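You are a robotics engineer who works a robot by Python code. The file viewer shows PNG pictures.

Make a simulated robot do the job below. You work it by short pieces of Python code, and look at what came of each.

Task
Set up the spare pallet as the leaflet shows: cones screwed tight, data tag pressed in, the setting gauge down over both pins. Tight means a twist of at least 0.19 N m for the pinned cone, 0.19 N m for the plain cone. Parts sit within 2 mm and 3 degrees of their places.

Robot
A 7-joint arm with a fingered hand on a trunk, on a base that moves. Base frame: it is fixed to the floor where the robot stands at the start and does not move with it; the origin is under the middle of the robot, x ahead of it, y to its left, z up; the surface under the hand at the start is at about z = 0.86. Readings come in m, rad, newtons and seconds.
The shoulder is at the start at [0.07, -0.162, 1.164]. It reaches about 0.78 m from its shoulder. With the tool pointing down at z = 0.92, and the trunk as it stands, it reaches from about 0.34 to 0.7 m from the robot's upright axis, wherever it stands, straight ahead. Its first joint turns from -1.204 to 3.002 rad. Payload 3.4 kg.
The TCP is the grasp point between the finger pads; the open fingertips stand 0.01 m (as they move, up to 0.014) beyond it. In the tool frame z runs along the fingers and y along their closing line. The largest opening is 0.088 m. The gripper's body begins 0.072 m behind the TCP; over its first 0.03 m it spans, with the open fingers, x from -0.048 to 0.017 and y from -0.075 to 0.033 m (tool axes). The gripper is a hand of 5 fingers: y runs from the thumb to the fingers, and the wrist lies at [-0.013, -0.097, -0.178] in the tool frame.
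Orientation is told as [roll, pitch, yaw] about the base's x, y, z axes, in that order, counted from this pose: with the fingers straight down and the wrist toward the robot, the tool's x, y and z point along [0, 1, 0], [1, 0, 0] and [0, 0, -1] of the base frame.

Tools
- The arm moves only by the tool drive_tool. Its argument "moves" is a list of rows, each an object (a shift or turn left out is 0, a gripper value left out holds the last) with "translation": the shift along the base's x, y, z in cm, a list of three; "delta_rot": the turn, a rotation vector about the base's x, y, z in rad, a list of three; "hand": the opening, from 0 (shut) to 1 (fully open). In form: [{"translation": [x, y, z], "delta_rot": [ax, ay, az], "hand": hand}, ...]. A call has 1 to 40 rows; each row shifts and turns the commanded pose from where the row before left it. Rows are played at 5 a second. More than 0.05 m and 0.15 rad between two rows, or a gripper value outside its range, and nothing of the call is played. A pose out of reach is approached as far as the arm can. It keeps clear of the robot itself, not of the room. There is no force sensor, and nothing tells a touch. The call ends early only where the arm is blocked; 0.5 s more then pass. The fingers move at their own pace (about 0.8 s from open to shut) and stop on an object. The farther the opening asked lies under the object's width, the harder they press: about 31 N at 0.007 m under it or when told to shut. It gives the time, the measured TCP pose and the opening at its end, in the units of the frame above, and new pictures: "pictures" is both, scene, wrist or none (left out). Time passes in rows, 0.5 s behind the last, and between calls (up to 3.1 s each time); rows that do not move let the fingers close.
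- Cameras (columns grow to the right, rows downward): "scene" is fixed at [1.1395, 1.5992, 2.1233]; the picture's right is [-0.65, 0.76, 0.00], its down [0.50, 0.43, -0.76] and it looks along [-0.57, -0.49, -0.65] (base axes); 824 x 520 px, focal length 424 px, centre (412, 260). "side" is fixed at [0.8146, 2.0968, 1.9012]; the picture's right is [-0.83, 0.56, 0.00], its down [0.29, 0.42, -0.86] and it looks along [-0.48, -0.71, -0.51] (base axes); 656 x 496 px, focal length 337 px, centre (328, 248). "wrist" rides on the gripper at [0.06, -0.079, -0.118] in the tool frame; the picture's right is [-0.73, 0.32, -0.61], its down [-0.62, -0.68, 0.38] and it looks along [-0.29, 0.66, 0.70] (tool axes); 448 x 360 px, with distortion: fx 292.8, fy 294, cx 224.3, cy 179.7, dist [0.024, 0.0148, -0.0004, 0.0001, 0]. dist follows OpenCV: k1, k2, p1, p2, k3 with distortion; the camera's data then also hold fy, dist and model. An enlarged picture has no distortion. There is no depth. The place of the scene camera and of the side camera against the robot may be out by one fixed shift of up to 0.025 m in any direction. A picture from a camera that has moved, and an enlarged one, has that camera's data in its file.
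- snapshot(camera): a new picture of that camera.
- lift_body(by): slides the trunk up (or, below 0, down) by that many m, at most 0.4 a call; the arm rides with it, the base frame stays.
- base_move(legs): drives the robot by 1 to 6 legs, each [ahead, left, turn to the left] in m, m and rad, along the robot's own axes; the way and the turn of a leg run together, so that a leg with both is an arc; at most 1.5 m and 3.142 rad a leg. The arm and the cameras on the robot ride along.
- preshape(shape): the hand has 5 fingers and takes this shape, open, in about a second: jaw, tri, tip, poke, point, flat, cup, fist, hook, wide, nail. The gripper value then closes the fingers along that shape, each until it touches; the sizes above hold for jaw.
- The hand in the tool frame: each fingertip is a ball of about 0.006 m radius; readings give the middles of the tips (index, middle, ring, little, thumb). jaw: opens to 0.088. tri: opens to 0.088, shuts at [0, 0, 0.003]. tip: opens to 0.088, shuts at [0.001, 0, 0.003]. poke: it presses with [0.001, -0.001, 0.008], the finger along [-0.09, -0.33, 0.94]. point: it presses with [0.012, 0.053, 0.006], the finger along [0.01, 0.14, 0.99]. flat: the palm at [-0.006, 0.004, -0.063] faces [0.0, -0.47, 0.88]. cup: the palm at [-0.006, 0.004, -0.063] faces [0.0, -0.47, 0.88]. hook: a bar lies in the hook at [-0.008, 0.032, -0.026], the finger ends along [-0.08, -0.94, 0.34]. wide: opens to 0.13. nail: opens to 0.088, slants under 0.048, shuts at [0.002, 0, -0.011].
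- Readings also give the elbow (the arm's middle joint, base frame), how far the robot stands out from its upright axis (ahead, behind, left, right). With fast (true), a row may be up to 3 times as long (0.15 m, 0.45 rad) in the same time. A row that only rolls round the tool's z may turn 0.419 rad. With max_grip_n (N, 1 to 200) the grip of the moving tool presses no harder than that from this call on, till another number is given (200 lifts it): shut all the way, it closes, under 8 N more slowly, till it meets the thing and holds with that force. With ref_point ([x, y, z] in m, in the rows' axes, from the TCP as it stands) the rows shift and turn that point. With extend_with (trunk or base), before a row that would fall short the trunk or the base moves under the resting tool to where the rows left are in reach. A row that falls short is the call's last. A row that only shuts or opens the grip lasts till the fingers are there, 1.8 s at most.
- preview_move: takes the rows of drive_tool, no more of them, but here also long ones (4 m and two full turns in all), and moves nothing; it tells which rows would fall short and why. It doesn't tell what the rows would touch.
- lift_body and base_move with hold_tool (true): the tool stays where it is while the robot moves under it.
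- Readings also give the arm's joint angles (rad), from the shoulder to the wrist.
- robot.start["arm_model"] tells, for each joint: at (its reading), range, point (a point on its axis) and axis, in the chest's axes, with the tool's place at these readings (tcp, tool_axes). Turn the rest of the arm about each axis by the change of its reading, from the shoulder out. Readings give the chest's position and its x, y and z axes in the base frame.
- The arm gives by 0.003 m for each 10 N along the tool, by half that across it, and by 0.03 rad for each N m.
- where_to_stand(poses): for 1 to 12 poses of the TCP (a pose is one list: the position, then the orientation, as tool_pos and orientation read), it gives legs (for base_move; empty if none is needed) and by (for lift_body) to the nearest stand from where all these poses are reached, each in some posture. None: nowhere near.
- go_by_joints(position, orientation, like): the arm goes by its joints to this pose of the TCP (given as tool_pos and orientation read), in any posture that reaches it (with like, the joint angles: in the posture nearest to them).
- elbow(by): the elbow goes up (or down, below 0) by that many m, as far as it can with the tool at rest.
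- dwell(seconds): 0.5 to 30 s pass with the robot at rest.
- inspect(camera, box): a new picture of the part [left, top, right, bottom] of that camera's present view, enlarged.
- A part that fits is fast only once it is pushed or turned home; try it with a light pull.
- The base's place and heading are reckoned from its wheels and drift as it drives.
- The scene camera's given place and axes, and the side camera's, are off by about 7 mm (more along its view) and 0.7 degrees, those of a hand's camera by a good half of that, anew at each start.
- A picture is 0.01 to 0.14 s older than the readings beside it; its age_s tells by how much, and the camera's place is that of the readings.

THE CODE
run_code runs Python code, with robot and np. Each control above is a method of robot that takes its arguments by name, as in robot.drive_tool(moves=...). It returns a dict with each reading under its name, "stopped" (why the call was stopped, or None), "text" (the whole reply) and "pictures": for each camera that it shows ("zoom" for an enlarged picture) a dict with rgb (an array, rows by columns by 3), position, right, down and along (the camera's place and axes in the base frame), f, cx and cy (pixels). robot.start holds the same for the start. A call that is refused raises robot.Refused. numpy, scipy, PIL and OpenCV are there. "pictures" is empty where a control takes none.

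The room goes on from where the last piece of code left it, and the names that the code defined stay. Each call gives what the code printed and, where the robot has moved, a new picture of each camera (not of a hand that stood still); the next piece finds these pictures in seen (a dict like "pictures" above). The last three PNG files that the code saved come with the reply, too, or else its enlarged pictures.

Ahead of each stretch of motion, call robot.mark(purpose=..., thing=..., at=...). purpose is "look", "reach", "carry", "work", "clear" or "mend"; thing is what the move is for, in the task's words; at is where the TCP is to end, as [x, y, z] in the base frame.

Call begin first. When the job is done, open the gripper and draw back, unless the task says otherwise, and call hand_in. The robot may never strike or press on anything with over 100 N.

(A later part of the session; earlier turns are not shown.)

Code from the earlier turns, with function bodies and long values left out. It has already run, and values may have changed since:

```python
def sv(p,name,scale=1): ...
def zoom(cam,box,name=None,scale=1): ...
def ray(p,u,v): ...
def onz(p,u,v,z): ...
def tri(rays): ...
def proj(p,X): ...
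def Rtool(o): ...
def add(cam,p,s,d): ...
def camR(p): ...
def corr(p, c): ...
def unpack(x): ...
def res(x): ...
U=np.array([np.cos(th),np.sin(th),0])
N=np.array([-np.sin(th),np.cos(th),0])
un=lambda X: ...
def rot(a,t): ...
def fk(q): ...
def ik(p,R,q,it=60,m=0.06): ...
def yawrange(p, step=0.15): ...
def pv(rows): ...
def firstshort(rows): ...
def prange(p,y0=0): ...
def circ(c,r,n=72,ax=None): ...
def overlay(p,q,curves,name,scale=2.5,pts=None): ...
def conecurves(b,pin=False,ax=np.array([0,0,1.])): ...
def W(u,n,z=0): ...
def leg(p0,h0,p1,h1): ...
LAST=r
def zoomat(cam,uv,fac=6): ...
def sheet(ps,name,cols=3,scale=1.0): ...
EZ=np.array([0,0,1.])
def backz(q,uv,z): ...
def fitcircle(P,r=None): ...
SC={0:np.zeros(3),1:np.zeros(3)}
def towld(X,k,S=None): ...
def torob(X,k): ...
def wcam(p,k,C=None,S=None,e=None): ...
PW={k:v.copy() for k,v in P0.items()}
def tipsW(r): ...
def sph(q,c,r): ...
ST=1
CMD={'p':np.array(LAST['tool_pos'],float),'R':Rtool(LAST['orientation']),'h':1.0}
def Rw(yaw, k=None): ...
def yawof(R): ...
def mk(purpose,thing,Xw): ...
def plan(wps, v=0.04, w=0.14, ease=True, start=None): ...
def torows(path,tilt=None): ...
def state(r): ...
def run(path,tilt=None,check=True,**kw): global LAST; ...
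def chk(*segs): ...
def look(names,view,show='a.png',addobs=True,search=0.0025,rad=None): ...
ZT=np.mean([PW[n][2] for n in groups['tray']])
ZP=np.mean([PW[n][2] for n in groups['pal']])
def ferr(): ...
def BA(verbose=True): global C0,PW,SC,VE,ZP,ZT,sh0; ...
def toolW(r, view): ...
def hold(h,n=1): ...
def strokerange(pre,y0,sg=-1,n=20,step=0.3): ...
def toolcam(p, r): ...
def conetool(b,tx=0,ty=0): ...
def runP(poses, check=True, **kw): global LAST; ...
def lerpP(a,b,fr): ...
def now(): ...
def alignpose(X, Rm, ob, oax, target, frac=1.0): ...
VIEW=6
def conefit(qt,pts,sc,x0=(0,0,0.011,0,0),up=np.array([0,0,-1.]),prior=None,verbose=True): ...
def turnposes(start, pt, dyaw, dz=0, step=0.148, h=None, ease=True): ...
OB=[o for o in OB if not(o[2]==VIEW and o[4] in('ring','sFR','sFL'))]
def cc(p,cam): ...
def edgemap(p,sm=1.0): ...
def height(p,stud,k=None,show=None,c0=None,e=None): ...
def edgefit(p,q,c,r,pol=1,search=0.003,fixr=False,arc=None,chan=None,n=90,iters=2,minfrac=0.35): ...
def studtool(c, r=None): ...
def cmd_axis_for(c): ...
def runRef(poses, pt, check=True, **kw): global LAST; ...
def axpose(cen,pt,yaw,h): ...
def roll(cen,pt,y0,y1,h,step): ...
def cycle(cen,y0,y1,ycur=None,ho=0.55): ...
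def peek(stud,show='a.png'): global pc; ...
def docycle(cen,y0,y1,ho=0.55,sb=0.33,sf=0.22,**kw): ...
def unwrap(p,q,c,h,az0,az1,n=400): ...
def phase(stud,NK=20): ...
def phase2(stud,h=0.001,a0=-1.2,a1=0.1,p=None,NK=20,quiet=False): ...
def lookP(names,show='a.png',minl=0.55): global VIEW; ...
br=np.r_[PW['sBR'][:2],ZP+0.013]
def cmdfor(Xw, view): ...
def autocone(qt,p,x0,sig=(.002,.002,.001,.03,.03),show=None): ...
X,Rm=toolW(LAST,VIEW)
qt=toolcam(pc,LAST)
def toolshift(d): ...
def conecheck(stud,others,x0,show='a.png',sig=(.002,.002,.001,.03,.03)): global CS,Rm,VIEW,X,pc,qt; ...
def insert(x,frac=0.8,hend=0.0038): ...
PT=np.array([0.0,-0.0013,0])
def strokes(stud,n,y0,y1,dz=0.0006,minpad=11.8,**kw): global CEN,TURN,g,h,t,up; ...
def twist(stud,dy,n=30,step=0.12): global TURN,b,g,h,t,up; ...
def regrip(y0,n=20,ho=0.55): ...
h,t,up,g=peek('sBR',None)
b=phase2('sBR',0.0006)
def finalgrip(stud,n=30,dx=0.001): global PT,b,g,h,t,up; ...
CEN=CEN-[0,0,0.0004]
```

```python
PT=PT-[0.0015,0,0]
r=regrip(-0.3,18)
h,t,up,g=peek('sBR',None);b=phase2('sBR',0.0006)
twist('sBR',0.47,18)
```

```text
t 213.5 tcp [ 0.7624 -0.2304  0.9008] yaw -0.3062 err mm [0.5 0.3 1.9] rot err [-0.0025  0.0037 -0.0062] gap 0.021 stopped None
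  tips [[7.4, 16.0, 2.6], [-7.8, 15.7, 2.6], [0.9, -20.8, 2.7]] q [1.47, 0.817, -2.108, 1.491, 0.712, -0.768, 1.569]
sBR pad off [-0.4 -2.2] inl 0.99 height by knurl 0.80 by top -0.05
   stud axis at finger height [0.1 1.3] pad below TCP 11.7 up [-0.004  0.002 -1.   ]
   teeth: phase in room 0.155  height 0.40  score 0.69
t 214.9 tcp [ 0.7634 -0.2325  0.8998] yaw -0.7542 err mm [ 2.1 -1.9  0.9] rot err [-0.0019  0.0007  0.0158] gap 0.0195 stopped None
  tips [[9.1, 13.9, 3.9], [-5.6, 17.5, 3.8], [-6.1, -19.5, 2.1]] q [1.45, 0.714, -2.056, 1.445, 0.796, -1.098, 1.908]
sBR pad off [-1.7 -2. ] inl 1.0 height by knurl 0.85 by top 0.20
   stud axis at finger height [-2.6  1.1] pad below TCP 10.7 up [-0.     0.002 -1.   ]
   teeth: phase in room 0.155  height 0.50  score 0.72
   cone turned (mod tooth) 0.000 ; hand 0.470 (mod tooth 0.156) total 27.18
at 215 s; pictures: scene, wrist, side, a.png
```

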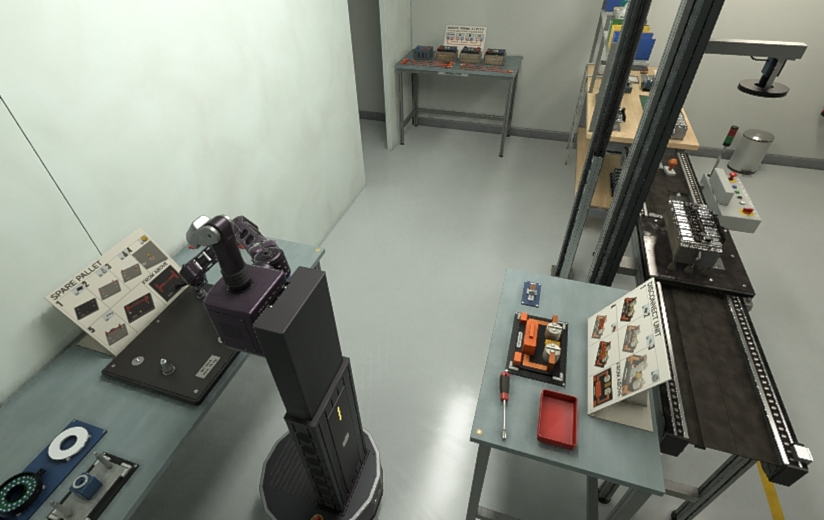

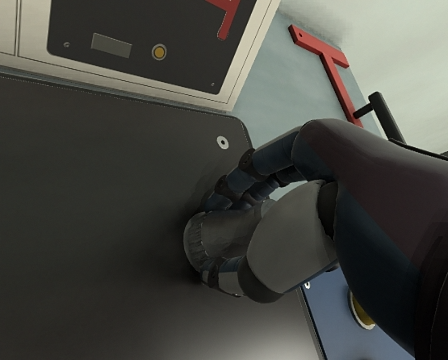

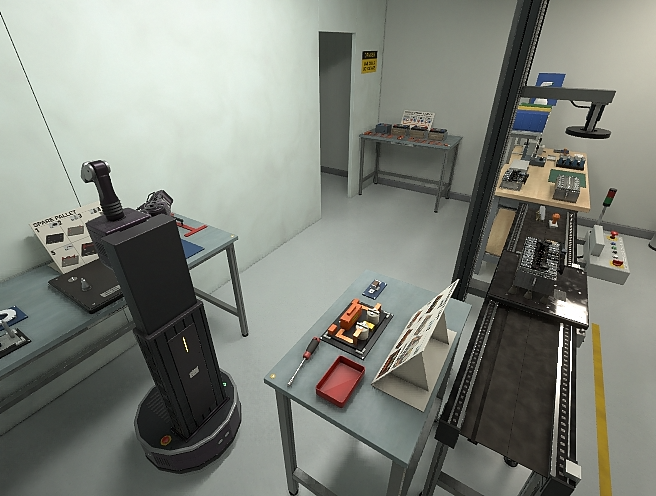

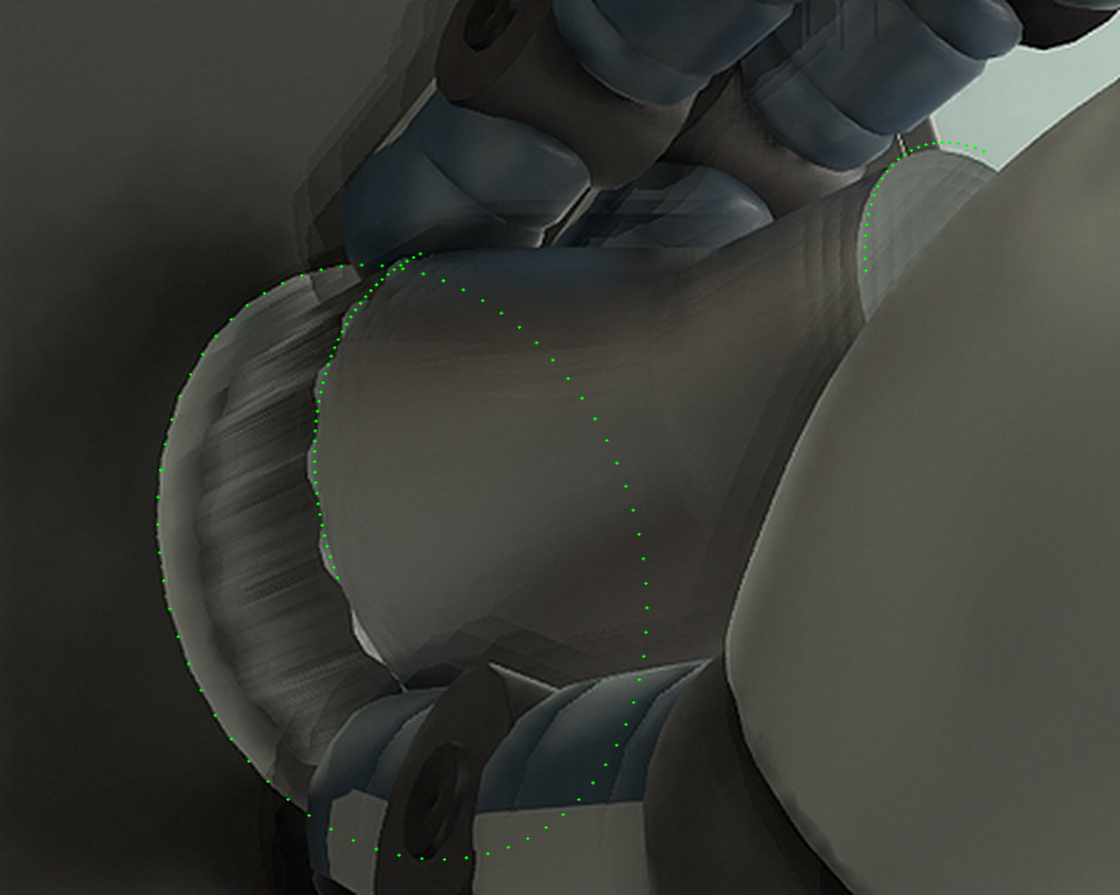

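```python
mk('clear','pinned cone',br+[0,0,0.08])
r=runP([(CMD['p'].copy(),CMD['R'],0.55)])
pc=zoomat('wrist',(228,232),3.6);b=phase2('sBR',0.0006,a1=1.0)
here=towld(CMD['p'],ST);y=CMD['yaw']
g=np.r_[PW['D1'][:2],ZT+0.011];yg=1.0
p1=plan([(here+[0,0,0.066],y,0.55)],v=0.025,ease=False)
p2=plan([(here+[0,0,0.085]-0.012*U+0.012*N,y+0.3,0.55),(g+[0,0,0.09]+0.012*U-0.012*N,yg-0.15,0.55),(g+[0,0,0.066],yg,0.55)],v=0.04,w=0.148,start=p1[-1])
mk('reach','plain cone',g)
r=run(p1+p2);print(r['joint angles'])
o=lookP(['D1','D2','tA','tB','tD','tag','c1','sFR'])
fr=np.r_[PW['sFR'][:2],ZP+0.013];bl=np.r_[PW['sBL'][:2],ZP+0.013]
for y0 in (2.0,2.4,2.8,3.1):
    print('FR',y0,strokerange([([(g,yg,None)],dict(v=0.04)),([(g+[0,0,0.075],yg,None),(fr+[0,0,0.045],y0,None),(fr,y0,None)],dict(v=0.045))],y0,n=19))
for du,dn,dz in [(0,0,0),(0,0,0.08),(0.05,0.04,0),(0.08,0.06,0),(0.10,0.08,0)]:
  for y0 in (1.5,1.9,2.3):
    t_=bl-du*U+dn*N+[0,0,dz]
    print('BL',du,dn,dz,y0,strokerange([([(W(0.85,-0.12,0.98),yg,None),(t_+[0,0,0.045],y0,None),(t_,y0,None)],dict(v=0.045))],y0,n=19)[:2])
```

```text
t 216.5 tcp [ 0.7625 -0.2285  0.9007] yaw -0.7732 err mm [1.2 2.1 1.8] rot err [ 0.0009 -0.0003 -0.0032] gap 0.0492 stopped None
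  ! joints allow a turn about the tool's z of [1.222, -1.047]
  tips [[7.6, 29.9, 4.1], [-7.1, 30.1, 3.2], [-0.3, -31.1, 3.5]] q [1.45, 0.714, -2.054, 1.445, 0.803, -1.107, 1.913]
   teeth: phase in room -0.157  height 0.50  score 0.72
t 221.0 tcp [ 0.6251 -0.0996  0.948 ] yaw 0.9948 err mm [ 0.5 -0.2  1.7] rot err [ 0.0025 -0.0034 -0.0052] gap 0.0492 stopped None
  ! joints allow a turn about the tool's z of [0.524, -0.698]
[1.368, 1.318, -1.852, 1.271, 2.407, -0.894, -1.471]
D1 d mm [ 0.9 -0.5] r 0.0088 inl 0.67
D2 d mm [ 0.3 -0.7] r 0.0084 inl 0.33
tA d mm [ 1.2 -0.2] r 0.0034 inl 1.0
tag d mm [-1.9 -0.1] r 0.0122 inl 0.12
c1 d mm [ 0.4 -0.7] r 0.0046 inl 0.33
sFR d mm [0.7 0.2] r 0.0189 inl 1.0
FR 2.0 (np.float64(-1.9), '(row 26: joint 6, 7 at its end (1 is at the shoulder); short by 0.0 m ')
FR 2.4 (np.float64(-1.8), '(row 30: joint 6, 7 at its end (1 is at the shoulder); short by 0.0 m ')
FR 2.8 (np.float64(-2.0), '(row 35: joint 3, 7 at its end (1 is at the shoulder); short by 0.003 ')
FR 3.1 ('pre fails', 17, 'would fall short: row 17, 18, 38, 39 (row 17: joint 3, 6 at its end (1 is at the shoulder); short by 0.008 m and 0.14 rad; another posture of the arm ')
BL 0 0 0 1.5 (np.float64(-0.9), '(row 22: joint 2, 6 at its end (1 is at the shoulder); short by 0.0 m ')
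BL 0 0 0 1.9 ('pre fails', 13)
BL 0 0 0 2.3 ('pre fails', 15)
BL 0 0 0.08 1.5 (np.float64(-0.9), '(row 22: joint 2, 6 at its end (1 is at the shoulder); short by 0.002 ')
BL 0 0 0.08 1.9 (np.float64(-1.1), '(row 25: joint 2, 6 at its end (1 is at the shoulder); short by 0.002 ')
BL 0 0 0.08 2.3 ('pre fails', 15)
BL 0.05 0.04 0 1.5 (np.float64(-1.5), '(row 23: joint 3, 6 at its end (1 is at the shoulder); short by 0.002 ')
BL 0.05 0.04 0 1.9 (np.float64(-1.4), '(row 26: joint 3, 6 at its end (1 is at the shoulder); short by 0.001 ')
BL 0.05 0.04 0 2.3 ('pre fails', 16)
BL 0.08 0.06 0 1.5 (np.float64(-1.5), '(row 22: joint 3, 6 at its end (1 is at the shoulder); short by 0.001 ')
BL 0.08 0.06 0 1.9 (np.float64(-1.7), '(row 26: joint 3, 6 at its end (1 is at the shoulder); short by 0.002 ')
BL 0.08 0.06 0 2.3 (np.float64(-1.6), '(row 30: joint 3, 6 at its end (1 is at the shoulder); short by 0.001 ')
BL 0.1 0.08 0 1.5 (np.float64(-1.8), '(row 23: joint 3, 6 at its end (1 is at the shoulder); short by 0.001 ')
BL 0.1 0.08 0 1.9 (np.float64(-1.7), '(row 26: joint 3, 6 at its end (1 is at the shoulder); short by 0.001 ')
BL 0.1 0.08 0 2.3 (np.float64(-1.6), '(row 30: joint 3, 6 at its end (1 is at the shoulder); short by 0.001 ')
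at 221 s; pictures: scene, wrist, side, a.png
```

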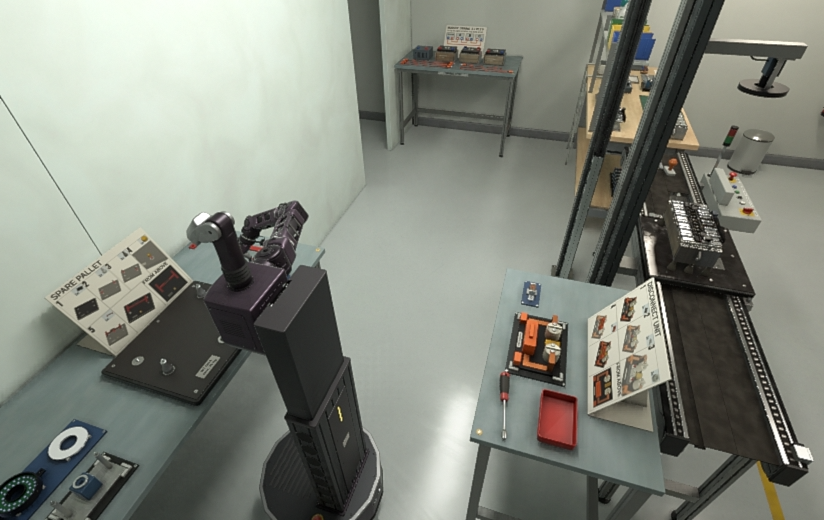

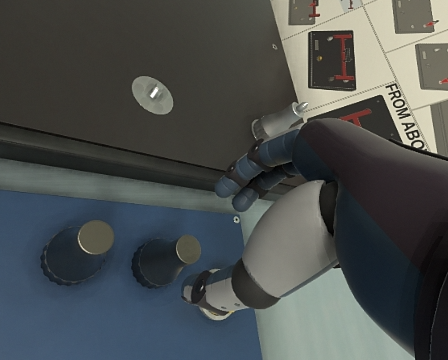

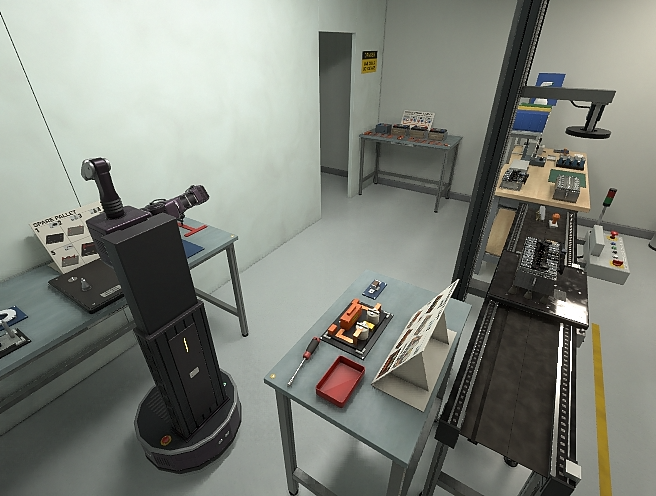

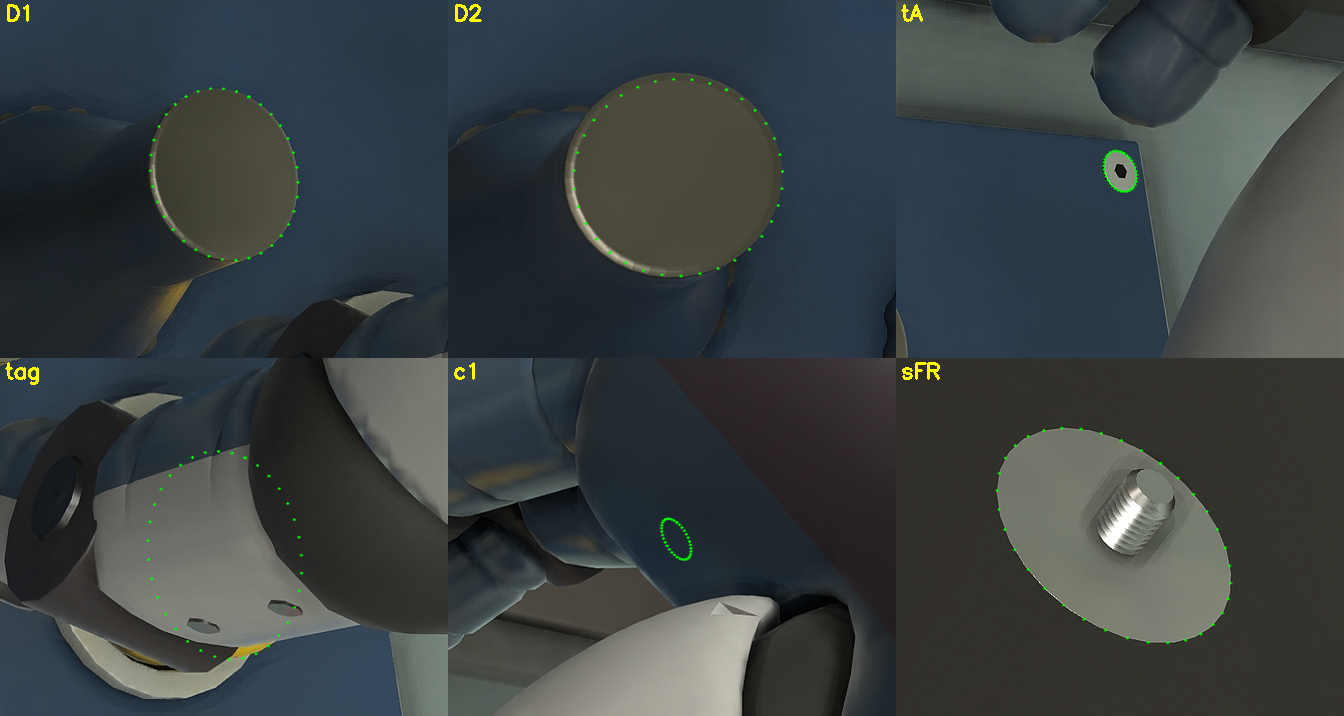

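```python
for n in ['D1','tA','sFR']: OB.append(o[n])
BA(False)
gc=cmdfor(g,VIEW)
r=run(plan([(gc,yg,0.52)],v=0.022))
def traycheck(name):
    global pc,qt
    X=towld(np.array(LAST['tool_pos']),ST);Rm=rot(EZ,SC[ST][2])@Rtool(LAST['orientation']);bt=(np.r_[PW[name][:2],ZT]-X)@Rm
    print('by readings',(bt*1000).round(1))
    pc=zoomat('wrist',(228,232),3.6);qt=toolcam(pc,LAST);return autocone(qt,pc,np.r_[bt,(EZ@Rm)[:2]],(.002,.002,.0007,.004,.004),show='a.png')
x=traycheck('D1')
```

```text
t 222.5 tcp [ 0.6259 -0.0993  0.8815] yaw 0.9952 err mm [1.1 0.2 2.8] rot err [ 0.0025 -0.0034 -0.0048] gap 0.046 stopped None
  ! joints allow a turn about the tool's z of [0.524, -0.524]
by readings [-0.9 -1.1 12.1]
auto cone [-0.51, -0.59, 11.76] [0.0014 0.0016] -55.6
at 223 s; pictures: scene, wrist, side, a.png
```

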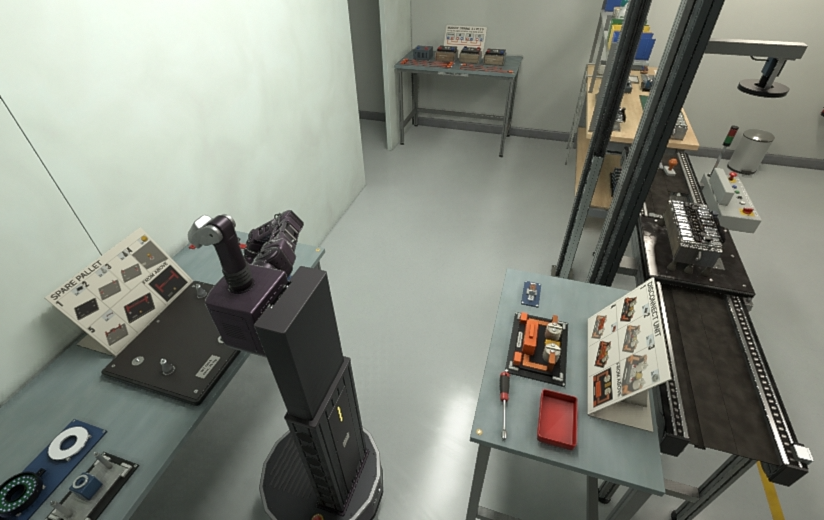

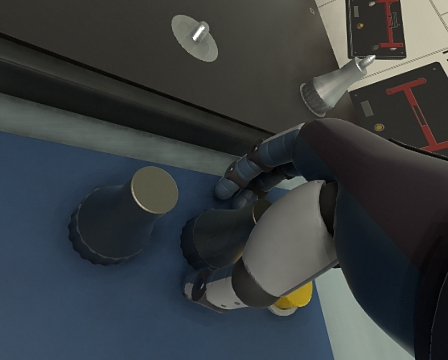

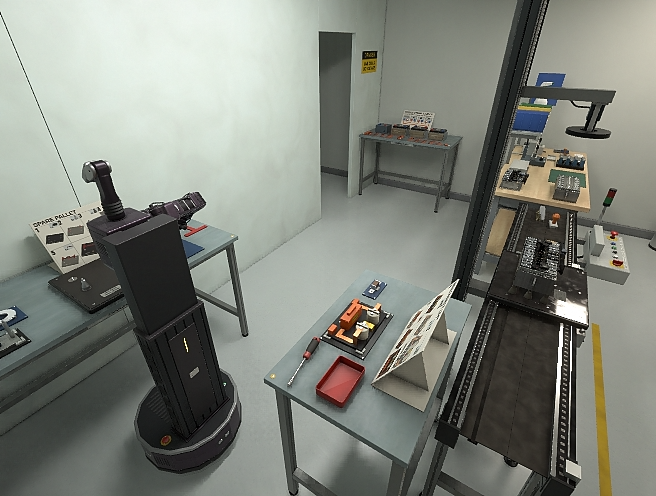

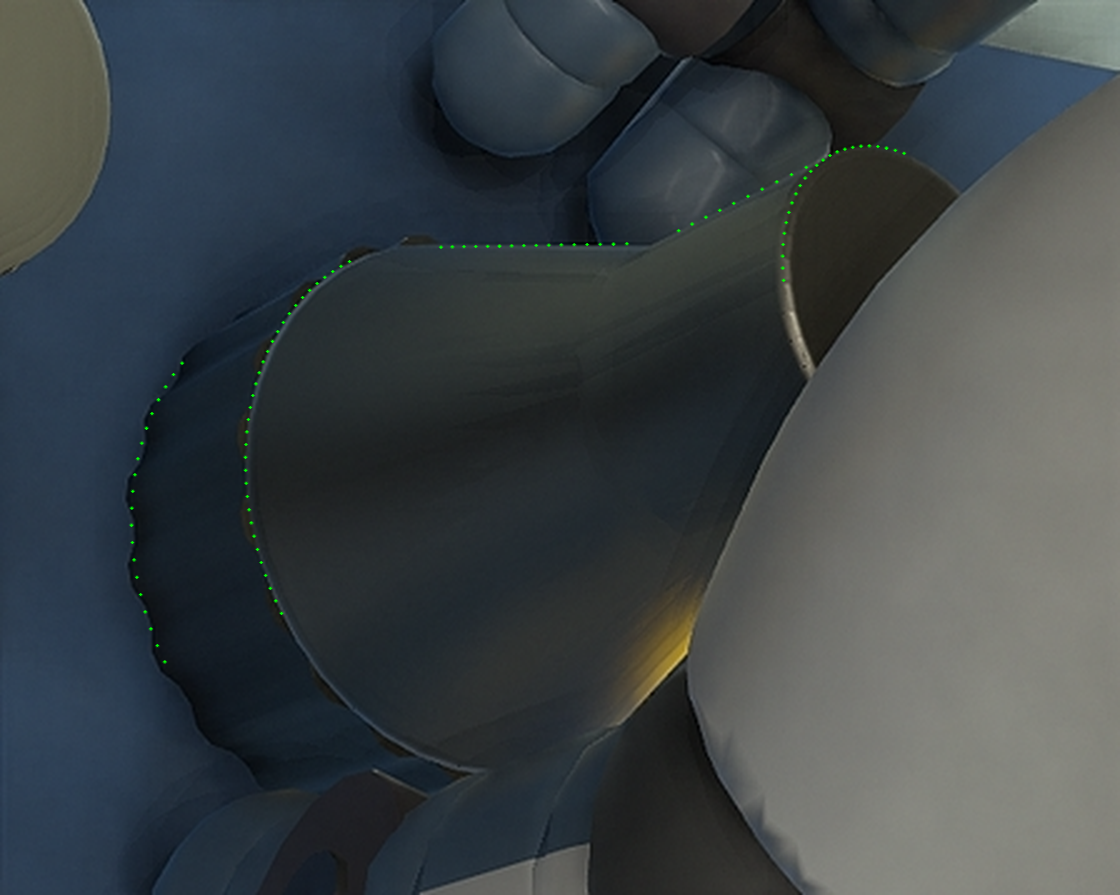

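```python
r=run(hold(0.0),max_grip_n=11)
assert 0.02<r['finger_gap']<0.036
gw=towld(CMD['p'],ST);y0=2.7
p1=plan([(gw+[0,0,0.055],yg,None)],v=0.022,ease=False)
p2=plan([(gw+[0,0,0.07]+0.02*U,yg+0.3,None),(fr+[0,0,0.04]-0.012*U,y0-0.2,None),(fr+[0,0,0.015],y0,None)],v=0.04,w=0.148,start=p1[-1])
mk('carry','plain cone',fr)
r=run(p1+p2);print(r['fingertips'],r['joint angles'])
x=conecheck('sFR',[],[-0.0005,-0.001,0.0115,0,0])
```

```text
t 224.2 tcp [ 0.6257 -0.0992  0.8814] yaw 0.9952 err mm [0.9 0.3 2.7] rot err [ 0.0025 -0.0034 -0.0048] gap 0.0238 stopped None
  ! joints allow a turn about the tool's z of [0.524, -0.524]
t 228.1 tcp [ 0.7639 -0.0949  0.919 ] yaw 2.6982 err mm [ 1.8 -0.1  1.9] rot err [ 0.008  -0.0011 -0.0018] gap 0.0233 stopped None
  ! joints allow a turn about the tool's z of [1.745, -0.698]
[[0.0067, 0.0152, 0.0027], [-0.007, 0.0175, 0.0031], [-0.0209, -0.0041, -0.0546], [-0.0304, -0.0043, -0.0598], [-0.0014, -0.0216, 0.0021]] [1.562, 0.674, -2.339, 1.112, 2.4, -1.415, -2.583]
auto cone [0.79, -1.37, 11.32] [-0.0072  0.021 ] -71.2
pad off [-2.  2.] inl 1.0 r 0.01872 | cone base - stud [ 2.7 -3.  18.6] axis [0.011 0.009 1.   ]
at 228 s; pictures: scene, wrist, side, a.png
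```

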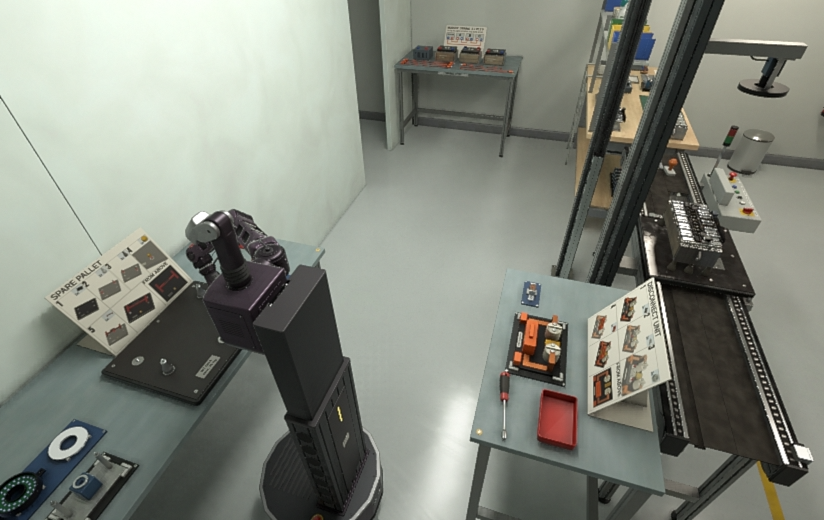

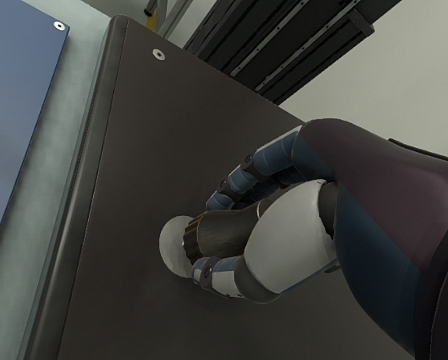

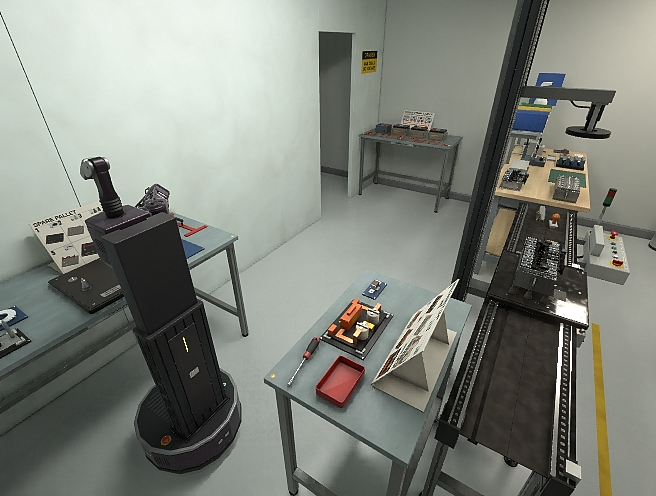

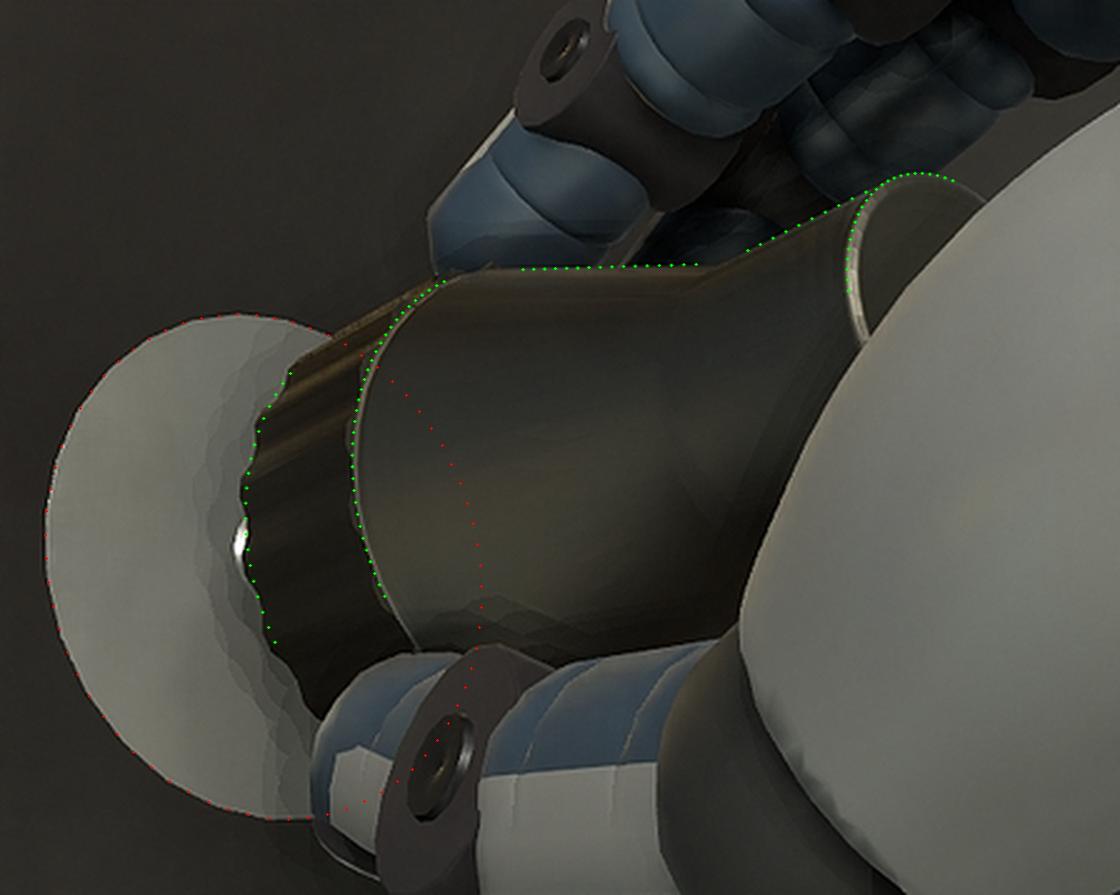

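```python
t1=alignpose(X,Rm,x[:3],np.r_[x[3:],-1],CS+[0,0,0.013],0.7)
r=runP(lerpP(now(),t1,[0.6,1.0]))
x=conecheck('sFR',[],x)
```

```text
t 229.6 tcp [ 0.7595 -0.0906  0.9133] yaw 2.6982 err mm [0.2 1.2 1.7] rot err [ 0.0039 -0.0037 -0.0019] gap 0.0233 stopped None
  ! joints allow a turn about the tool's z of [1.745, -0.698]
  tips [[6.7, 15.2, 2.7], [-6.7, 15.8, 2.9], [1.2, -21.3, 1.7]] q [1.543, 0.684, -2.332, 1.103, 2.396, -1.414, -2.599]
auto cone [-0.19, -2.4, 11.22] [-0.0057  0.0181] -72.3
pad off [-1.1  1.4] inl 1.0 r 0.01884 | cone base - stud [-2.1  0.5 12.9] axis [0.    0.006 1.   ]
at 230 s; pictures: scene, wrist, side, a.png
```

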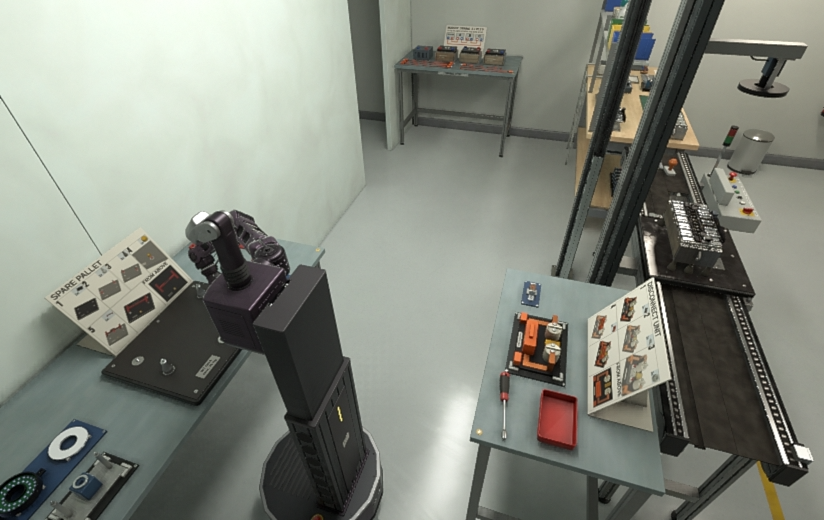

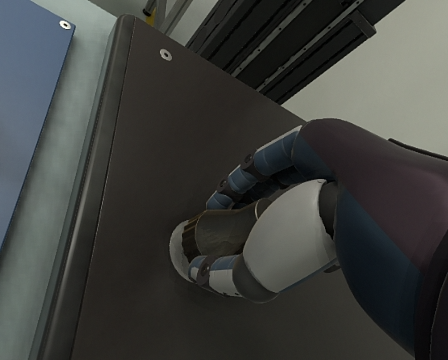

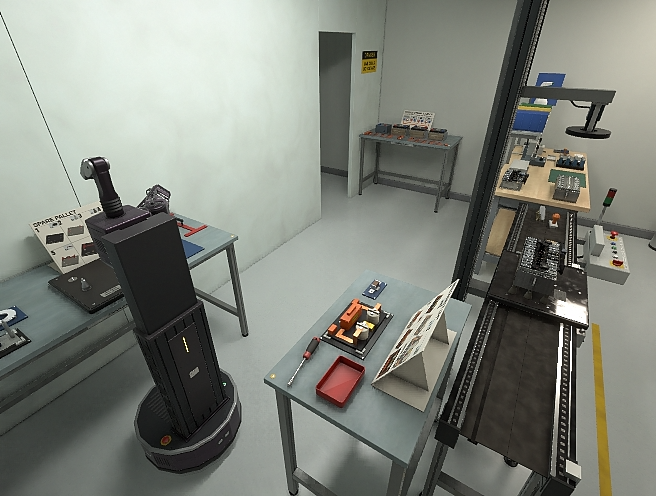

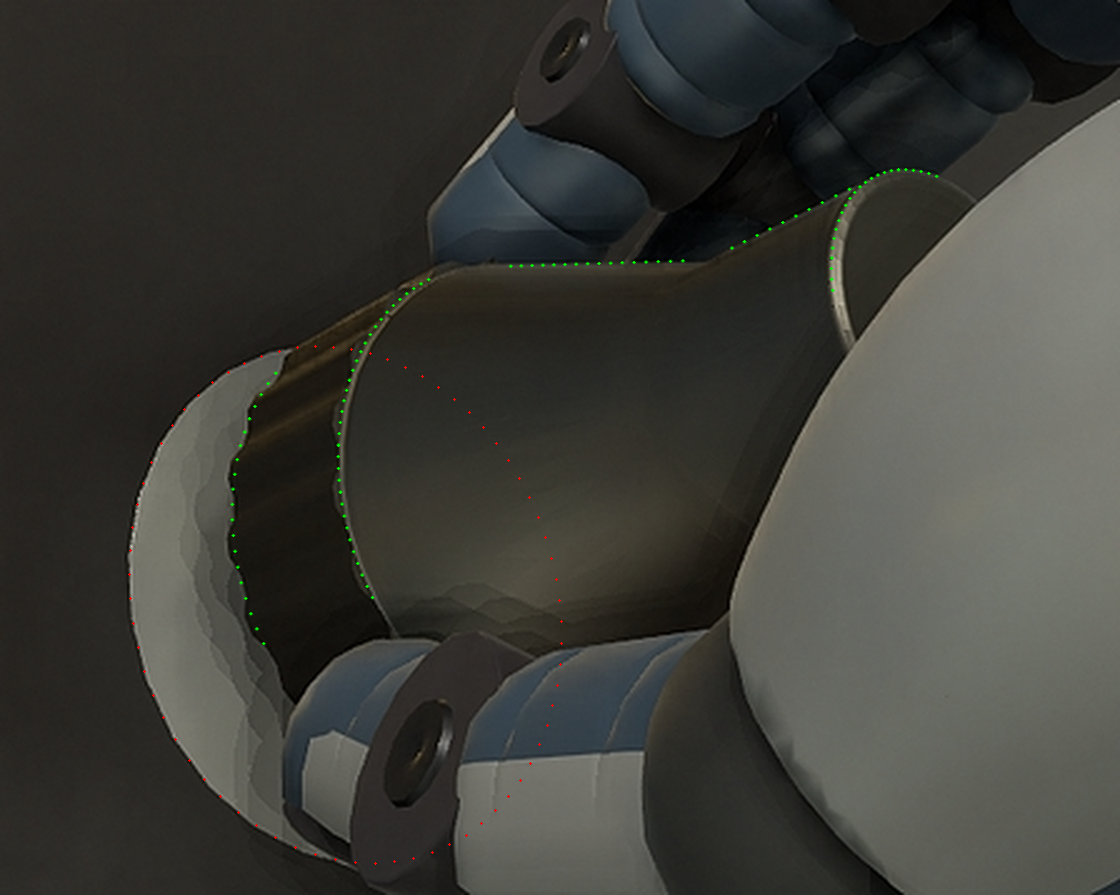

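```python
def insert2(x,gain=0.85,hend=0.0038):
    ob=x[:3];cur_=X+Rm@ob;d=(CS-cur_);S=rot(EZ,-SC[ST][2])
    t1=(CMD['p']+S@np.r_[gain*d[:2],min(0,d[2]+0.0125)],CMD['R'],CMD['h']);t2=(CMD['p']+S@np.r_[gain*d[:2],d[2]+hend],CMD['R'],CMD['h'])
    return runP([t1]+lerpP(t1,t2,[0.1,0.35,0.7,1.0]))
r=insert2(x)
x=conecheck('sFR',[],x)
```

```text
t 231.0 tcp [ 0.7609 -0.0903  0.9048] yaw 2.6982 err mm [-0.2  2.   2.4] rot err [ 0.0039 -0.0047 -0.0019] gap 0.0231 stopped None
  ! joints allow a turn about the tool's z of [1.745, -0.698]
  tips [[6.7, 15.2, 2.7], [-6.7, 15.8, 2.9], [0.2, -20.4, 3.0]] q [1.517, 0.67, -2.32, 1.077, 2.395, -1.41, -2.606]
auto cone [-0.55, -2.82, 11.13] [-0.0116  0.0107] -68.3
pad off [-2.2  1.2] inl 1.0 r 0.01876 | cone base - stud [0.6 0.5 4.5] axis [ 0.001 -0.003  1.   ]
at 231 s; pictures: scene, wrist, side, a.png
```

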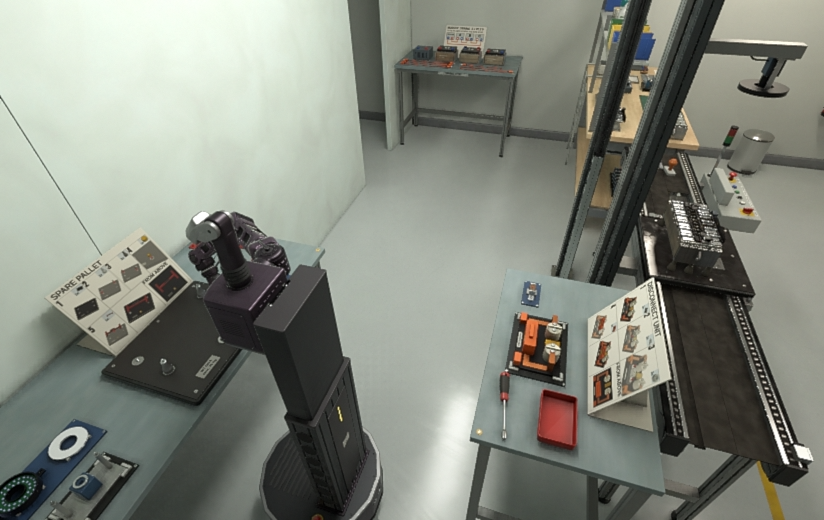

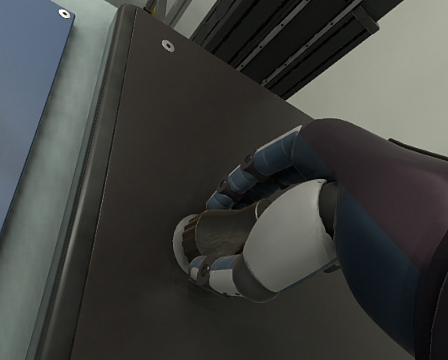

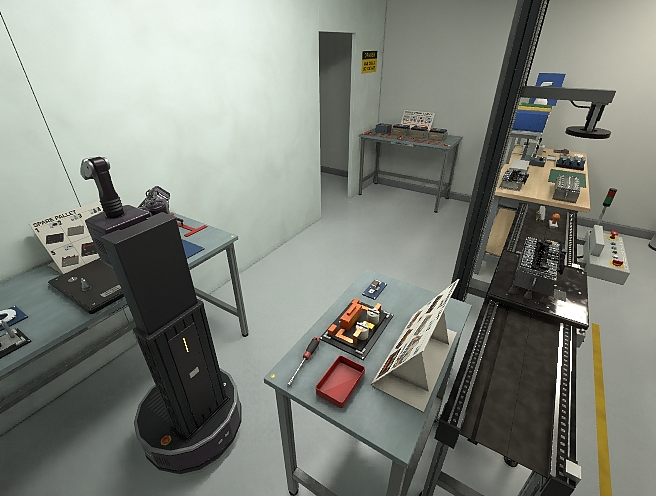

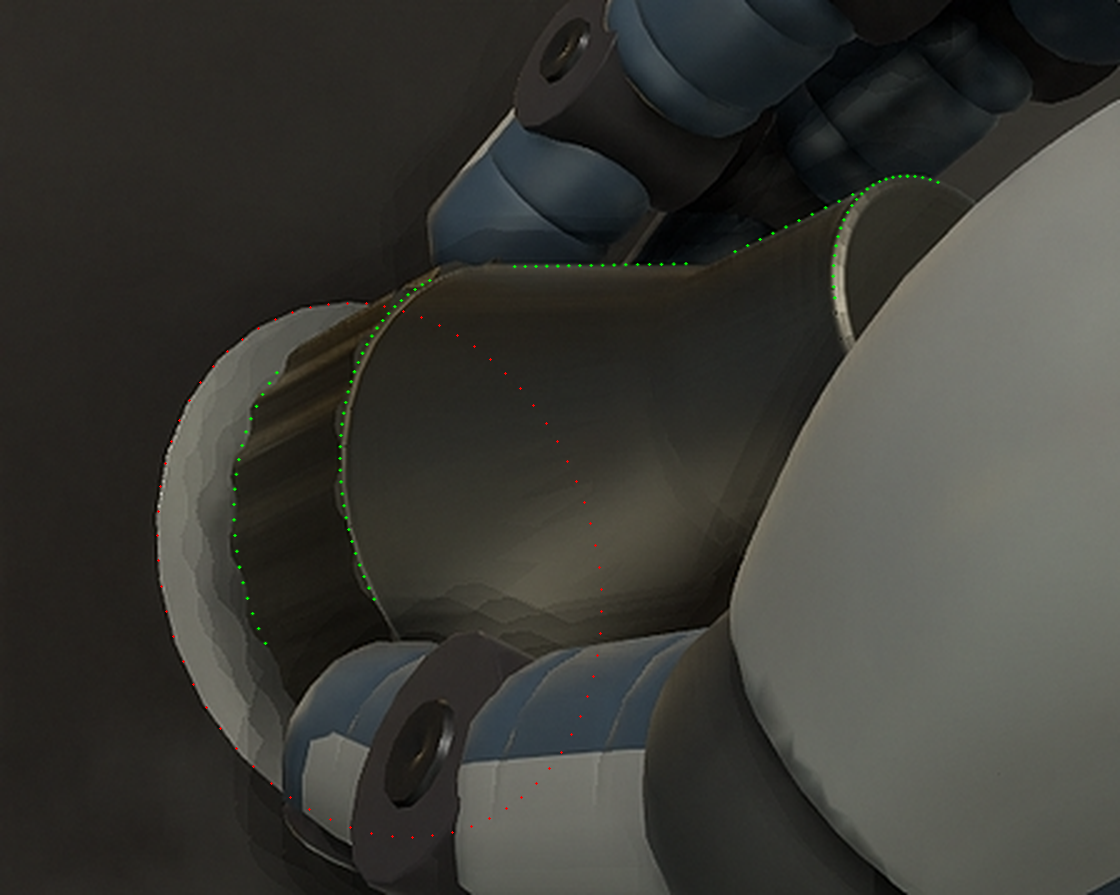

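```python
mk('work','plain cone',fr)
pt=np.r_[x[:2]+x[3:]*0.008,0.003]
c_cmd=CMD['p']+CMD['R']@pt
r=runP(turnposes(now(),pt,-4.25,-0.001));TURN=4.25
h,t,up,g=peek('sFR');b=phase2('sFR',h-0.0005)
print(un(towld(c_cmd,ST)),un(PW['sFR']),LAST['chest position'],un(np.array(LAST['elbow'])))
CEN=np.r_[c_cmd[:2],CMD['p'][2]];PT=np.array([-0.0003,-0.0013,0])
def docycle(cen,y0,y1,ho=0.55,sb=0.36,sf=0.23,**kw):
    yc=CMD['yaw']
    first=[(CMD['p'].copy(),CMD['R'].copy(),ho)] if CMD['h']<0.3 else []
    poses=first+[axpose(cen,PT,yc+0.12,ho)]+roll(cen,PT,yc+0.12,y0,ho,sb)+[axpose(cen,PT,y0,0.0)]+roll(cen,PT,y0,y1,0.0,sf)
    return runRef(poses,PT,**kw)
for y0,y1 in [(2.6,-1.6),(2.7,-1.7),(2.4,-1.7)]: print(y0,y1,docycle(CEN,y0,y1,check='only'))
```

```text
t 237.7 tcp [ 0.7585 -0.0956  0.9055] yaw -1.5608 err mm [0.6 0.1 4.1] rot err [-0.0024  0.0065 -0.0108] gap 0.0206 stopped None
  ! joints allow a turn about the tool's z of [0.349, -1.92]
  tips [[8.2, 13.9, 2.7], [-8.1, 15.0, 3.1], [-0.5, -21.5, 2.5]] q [1.651, 0.648, -2.41, 1.785, 1.194, -1.412, 2.841]
sFR pad off [-1.2 -1.3] inl 1.0 height by knurl 5.10 by top 4.15
   stud axis at finger height [ 0.4 -2.4] pad below TCP 16.4 up [-0.005  0.016 -1.   ]
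   teeth: phase in room 0.075  height 5.40  score 0.49
[ 0.7606 -0.095   0.8994] [ 0.762  -0.0947  0.8891] [0.7983, 0.7341, 1.2695] [0.7017 0.0205 1.2693]
2.6 -1.6 (None, 'every row is in reach\nfingertips at the last pose, as now bent (base frame): [[0.722, 0.208, 0.901], [0.715, 0')
2.7 -1.7 (None, 'every row is in reach\nfingertips at the last pose, as now bent (base frame): [[0.721, 0.21, 0.901], [0.715, 0.')
2.4 -1.7 (None, 'every row is in reach\nfingertips at the last pose, as now bent (base frame): [[0.721, 0.21, 0.901], [0.715, 0.')
at 238 s; pictures: scene, wrist, side, a.png
```

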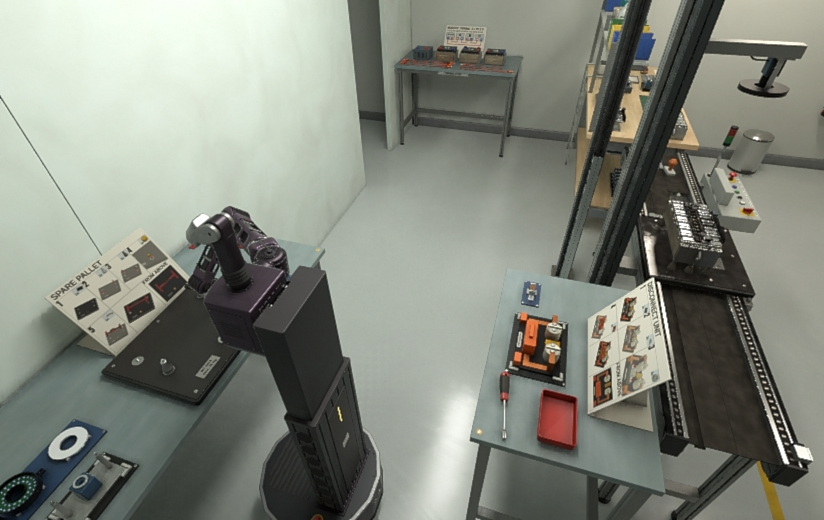

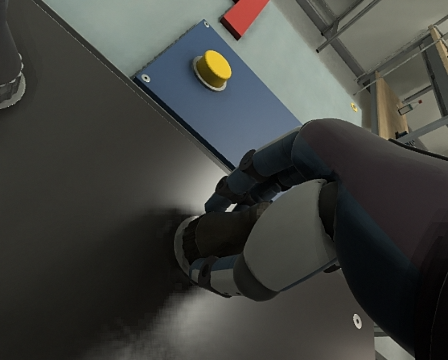

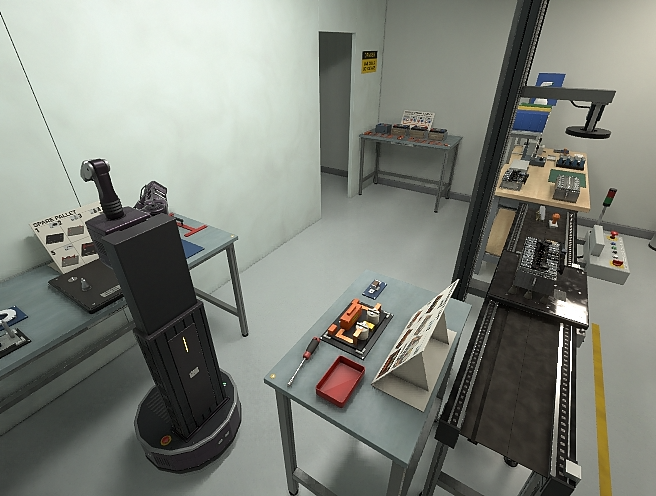

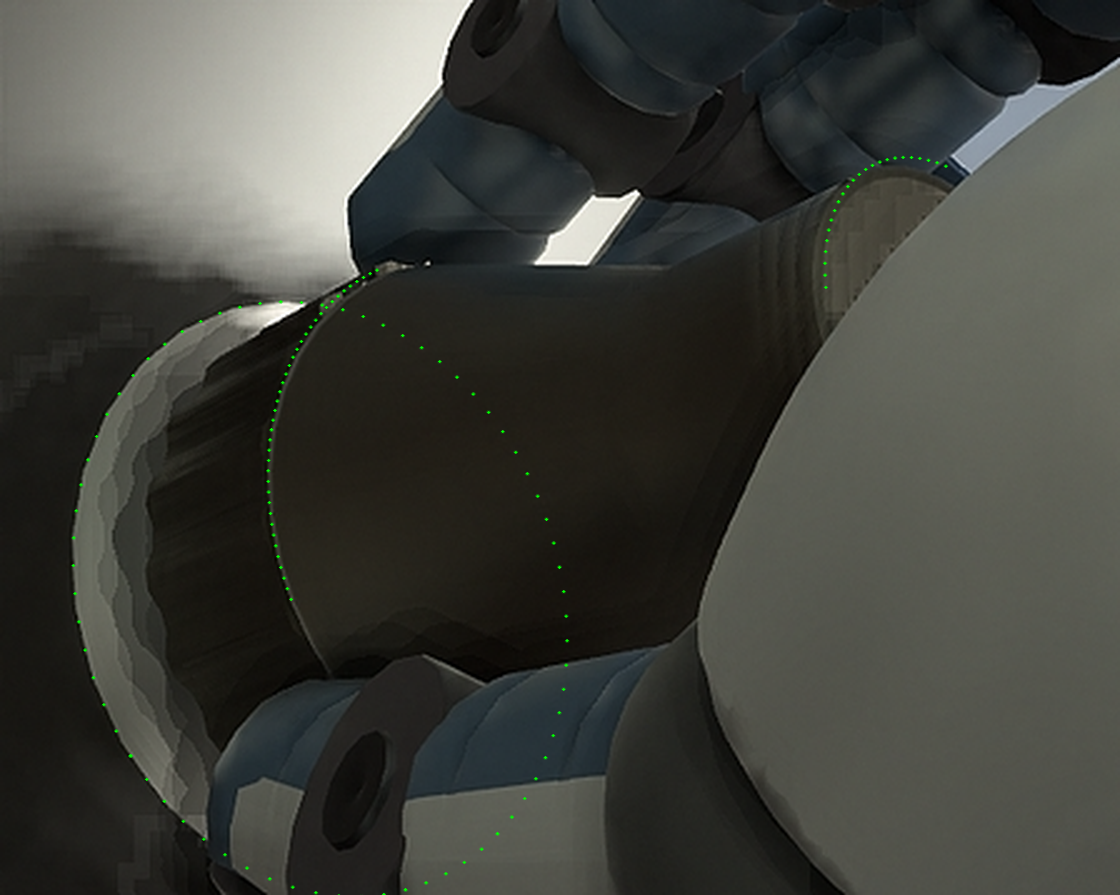

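```python
def strokes(stud,n,y0,y1,dz=0.0006,minpad=11.3,skipfirst=True,**kw):
    global CEN,TURN,h,t,up,g
    for i in range(n):
        if t[2]*1000-dz*1000>minpad and not(i==0 and skipfirst): CEN=CEN-[0,0,dz]
        r=docycle(CEN,y0,y1,**kw);TURN+=y0-y1
        h,t,up,g=peek(stud,'a.png' if i>=n-1 else None);print('   turned %.1f'%TURN,'chest',r['chest position'])
        if r['stopped'] or r['finger_gap']<0.018 or np.abs(g[:2]).max()>0.005 or abs(r['fingertips'][4][0])>0.0045: print('   CHECK');peek(stud,'a.png');break
strokes('sFR',2,2.6,-1.6,dz=0.0008)
```

```text
t 249.0 tcp [ 0.7597 -0.0952  0.9038] yaw -1.6058 err mm [0.4 0.1 2.4] rot err [-0.0004  0.0009 -0.0058] gap 0.0239 stopped None
  tips [[8.1, 15.4, 2.9], [-7.6, 15.8, 2.8], [0.6, -21.6, 1.6]] q [1.606, 0.651, -2.374, 1.752, 1.197, -1.414, 2.864]
sFR pad off [-1.6 -1. ] inl 1.0 height by knurl 4.50 by top 0.70
   stud axis at finger height [ 0.5 -0.7] pad below TCP 14.7 up [ 0.     0.001 -1.   ]
   turned 8.4 chest [0.7978, 0.7344, 1.2784]
t 260.5 tcp [ 0.7597 -0.0953  0.902 ] yaw -1.6478 err mm [0.4 0.  1.4] rot err [ 0.001   0.0058 -0.0478] gap 0.0255 stopped None
  tips [[8.1, 15.4, 2.9], [-7.8, 16.9, 3.3], [-1.3, -21.4, 2.0]] q [1.602, 0.637, -2.377, 1.728, 1.229, -1.415, 2.883]
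sFR pad off [-2.3  0.2] inl 1.0 height by knurl 3.85 by top 0.50
   stud axis at finger height [-0.7  0. ] pad below TCP 12.9 up [-0.003  0.005 -1.   ]
   turned 12.6 chest [0.7979, 0.7335, 1.278]
at 261 s; pictures: scene, wrist, side, a.png
```

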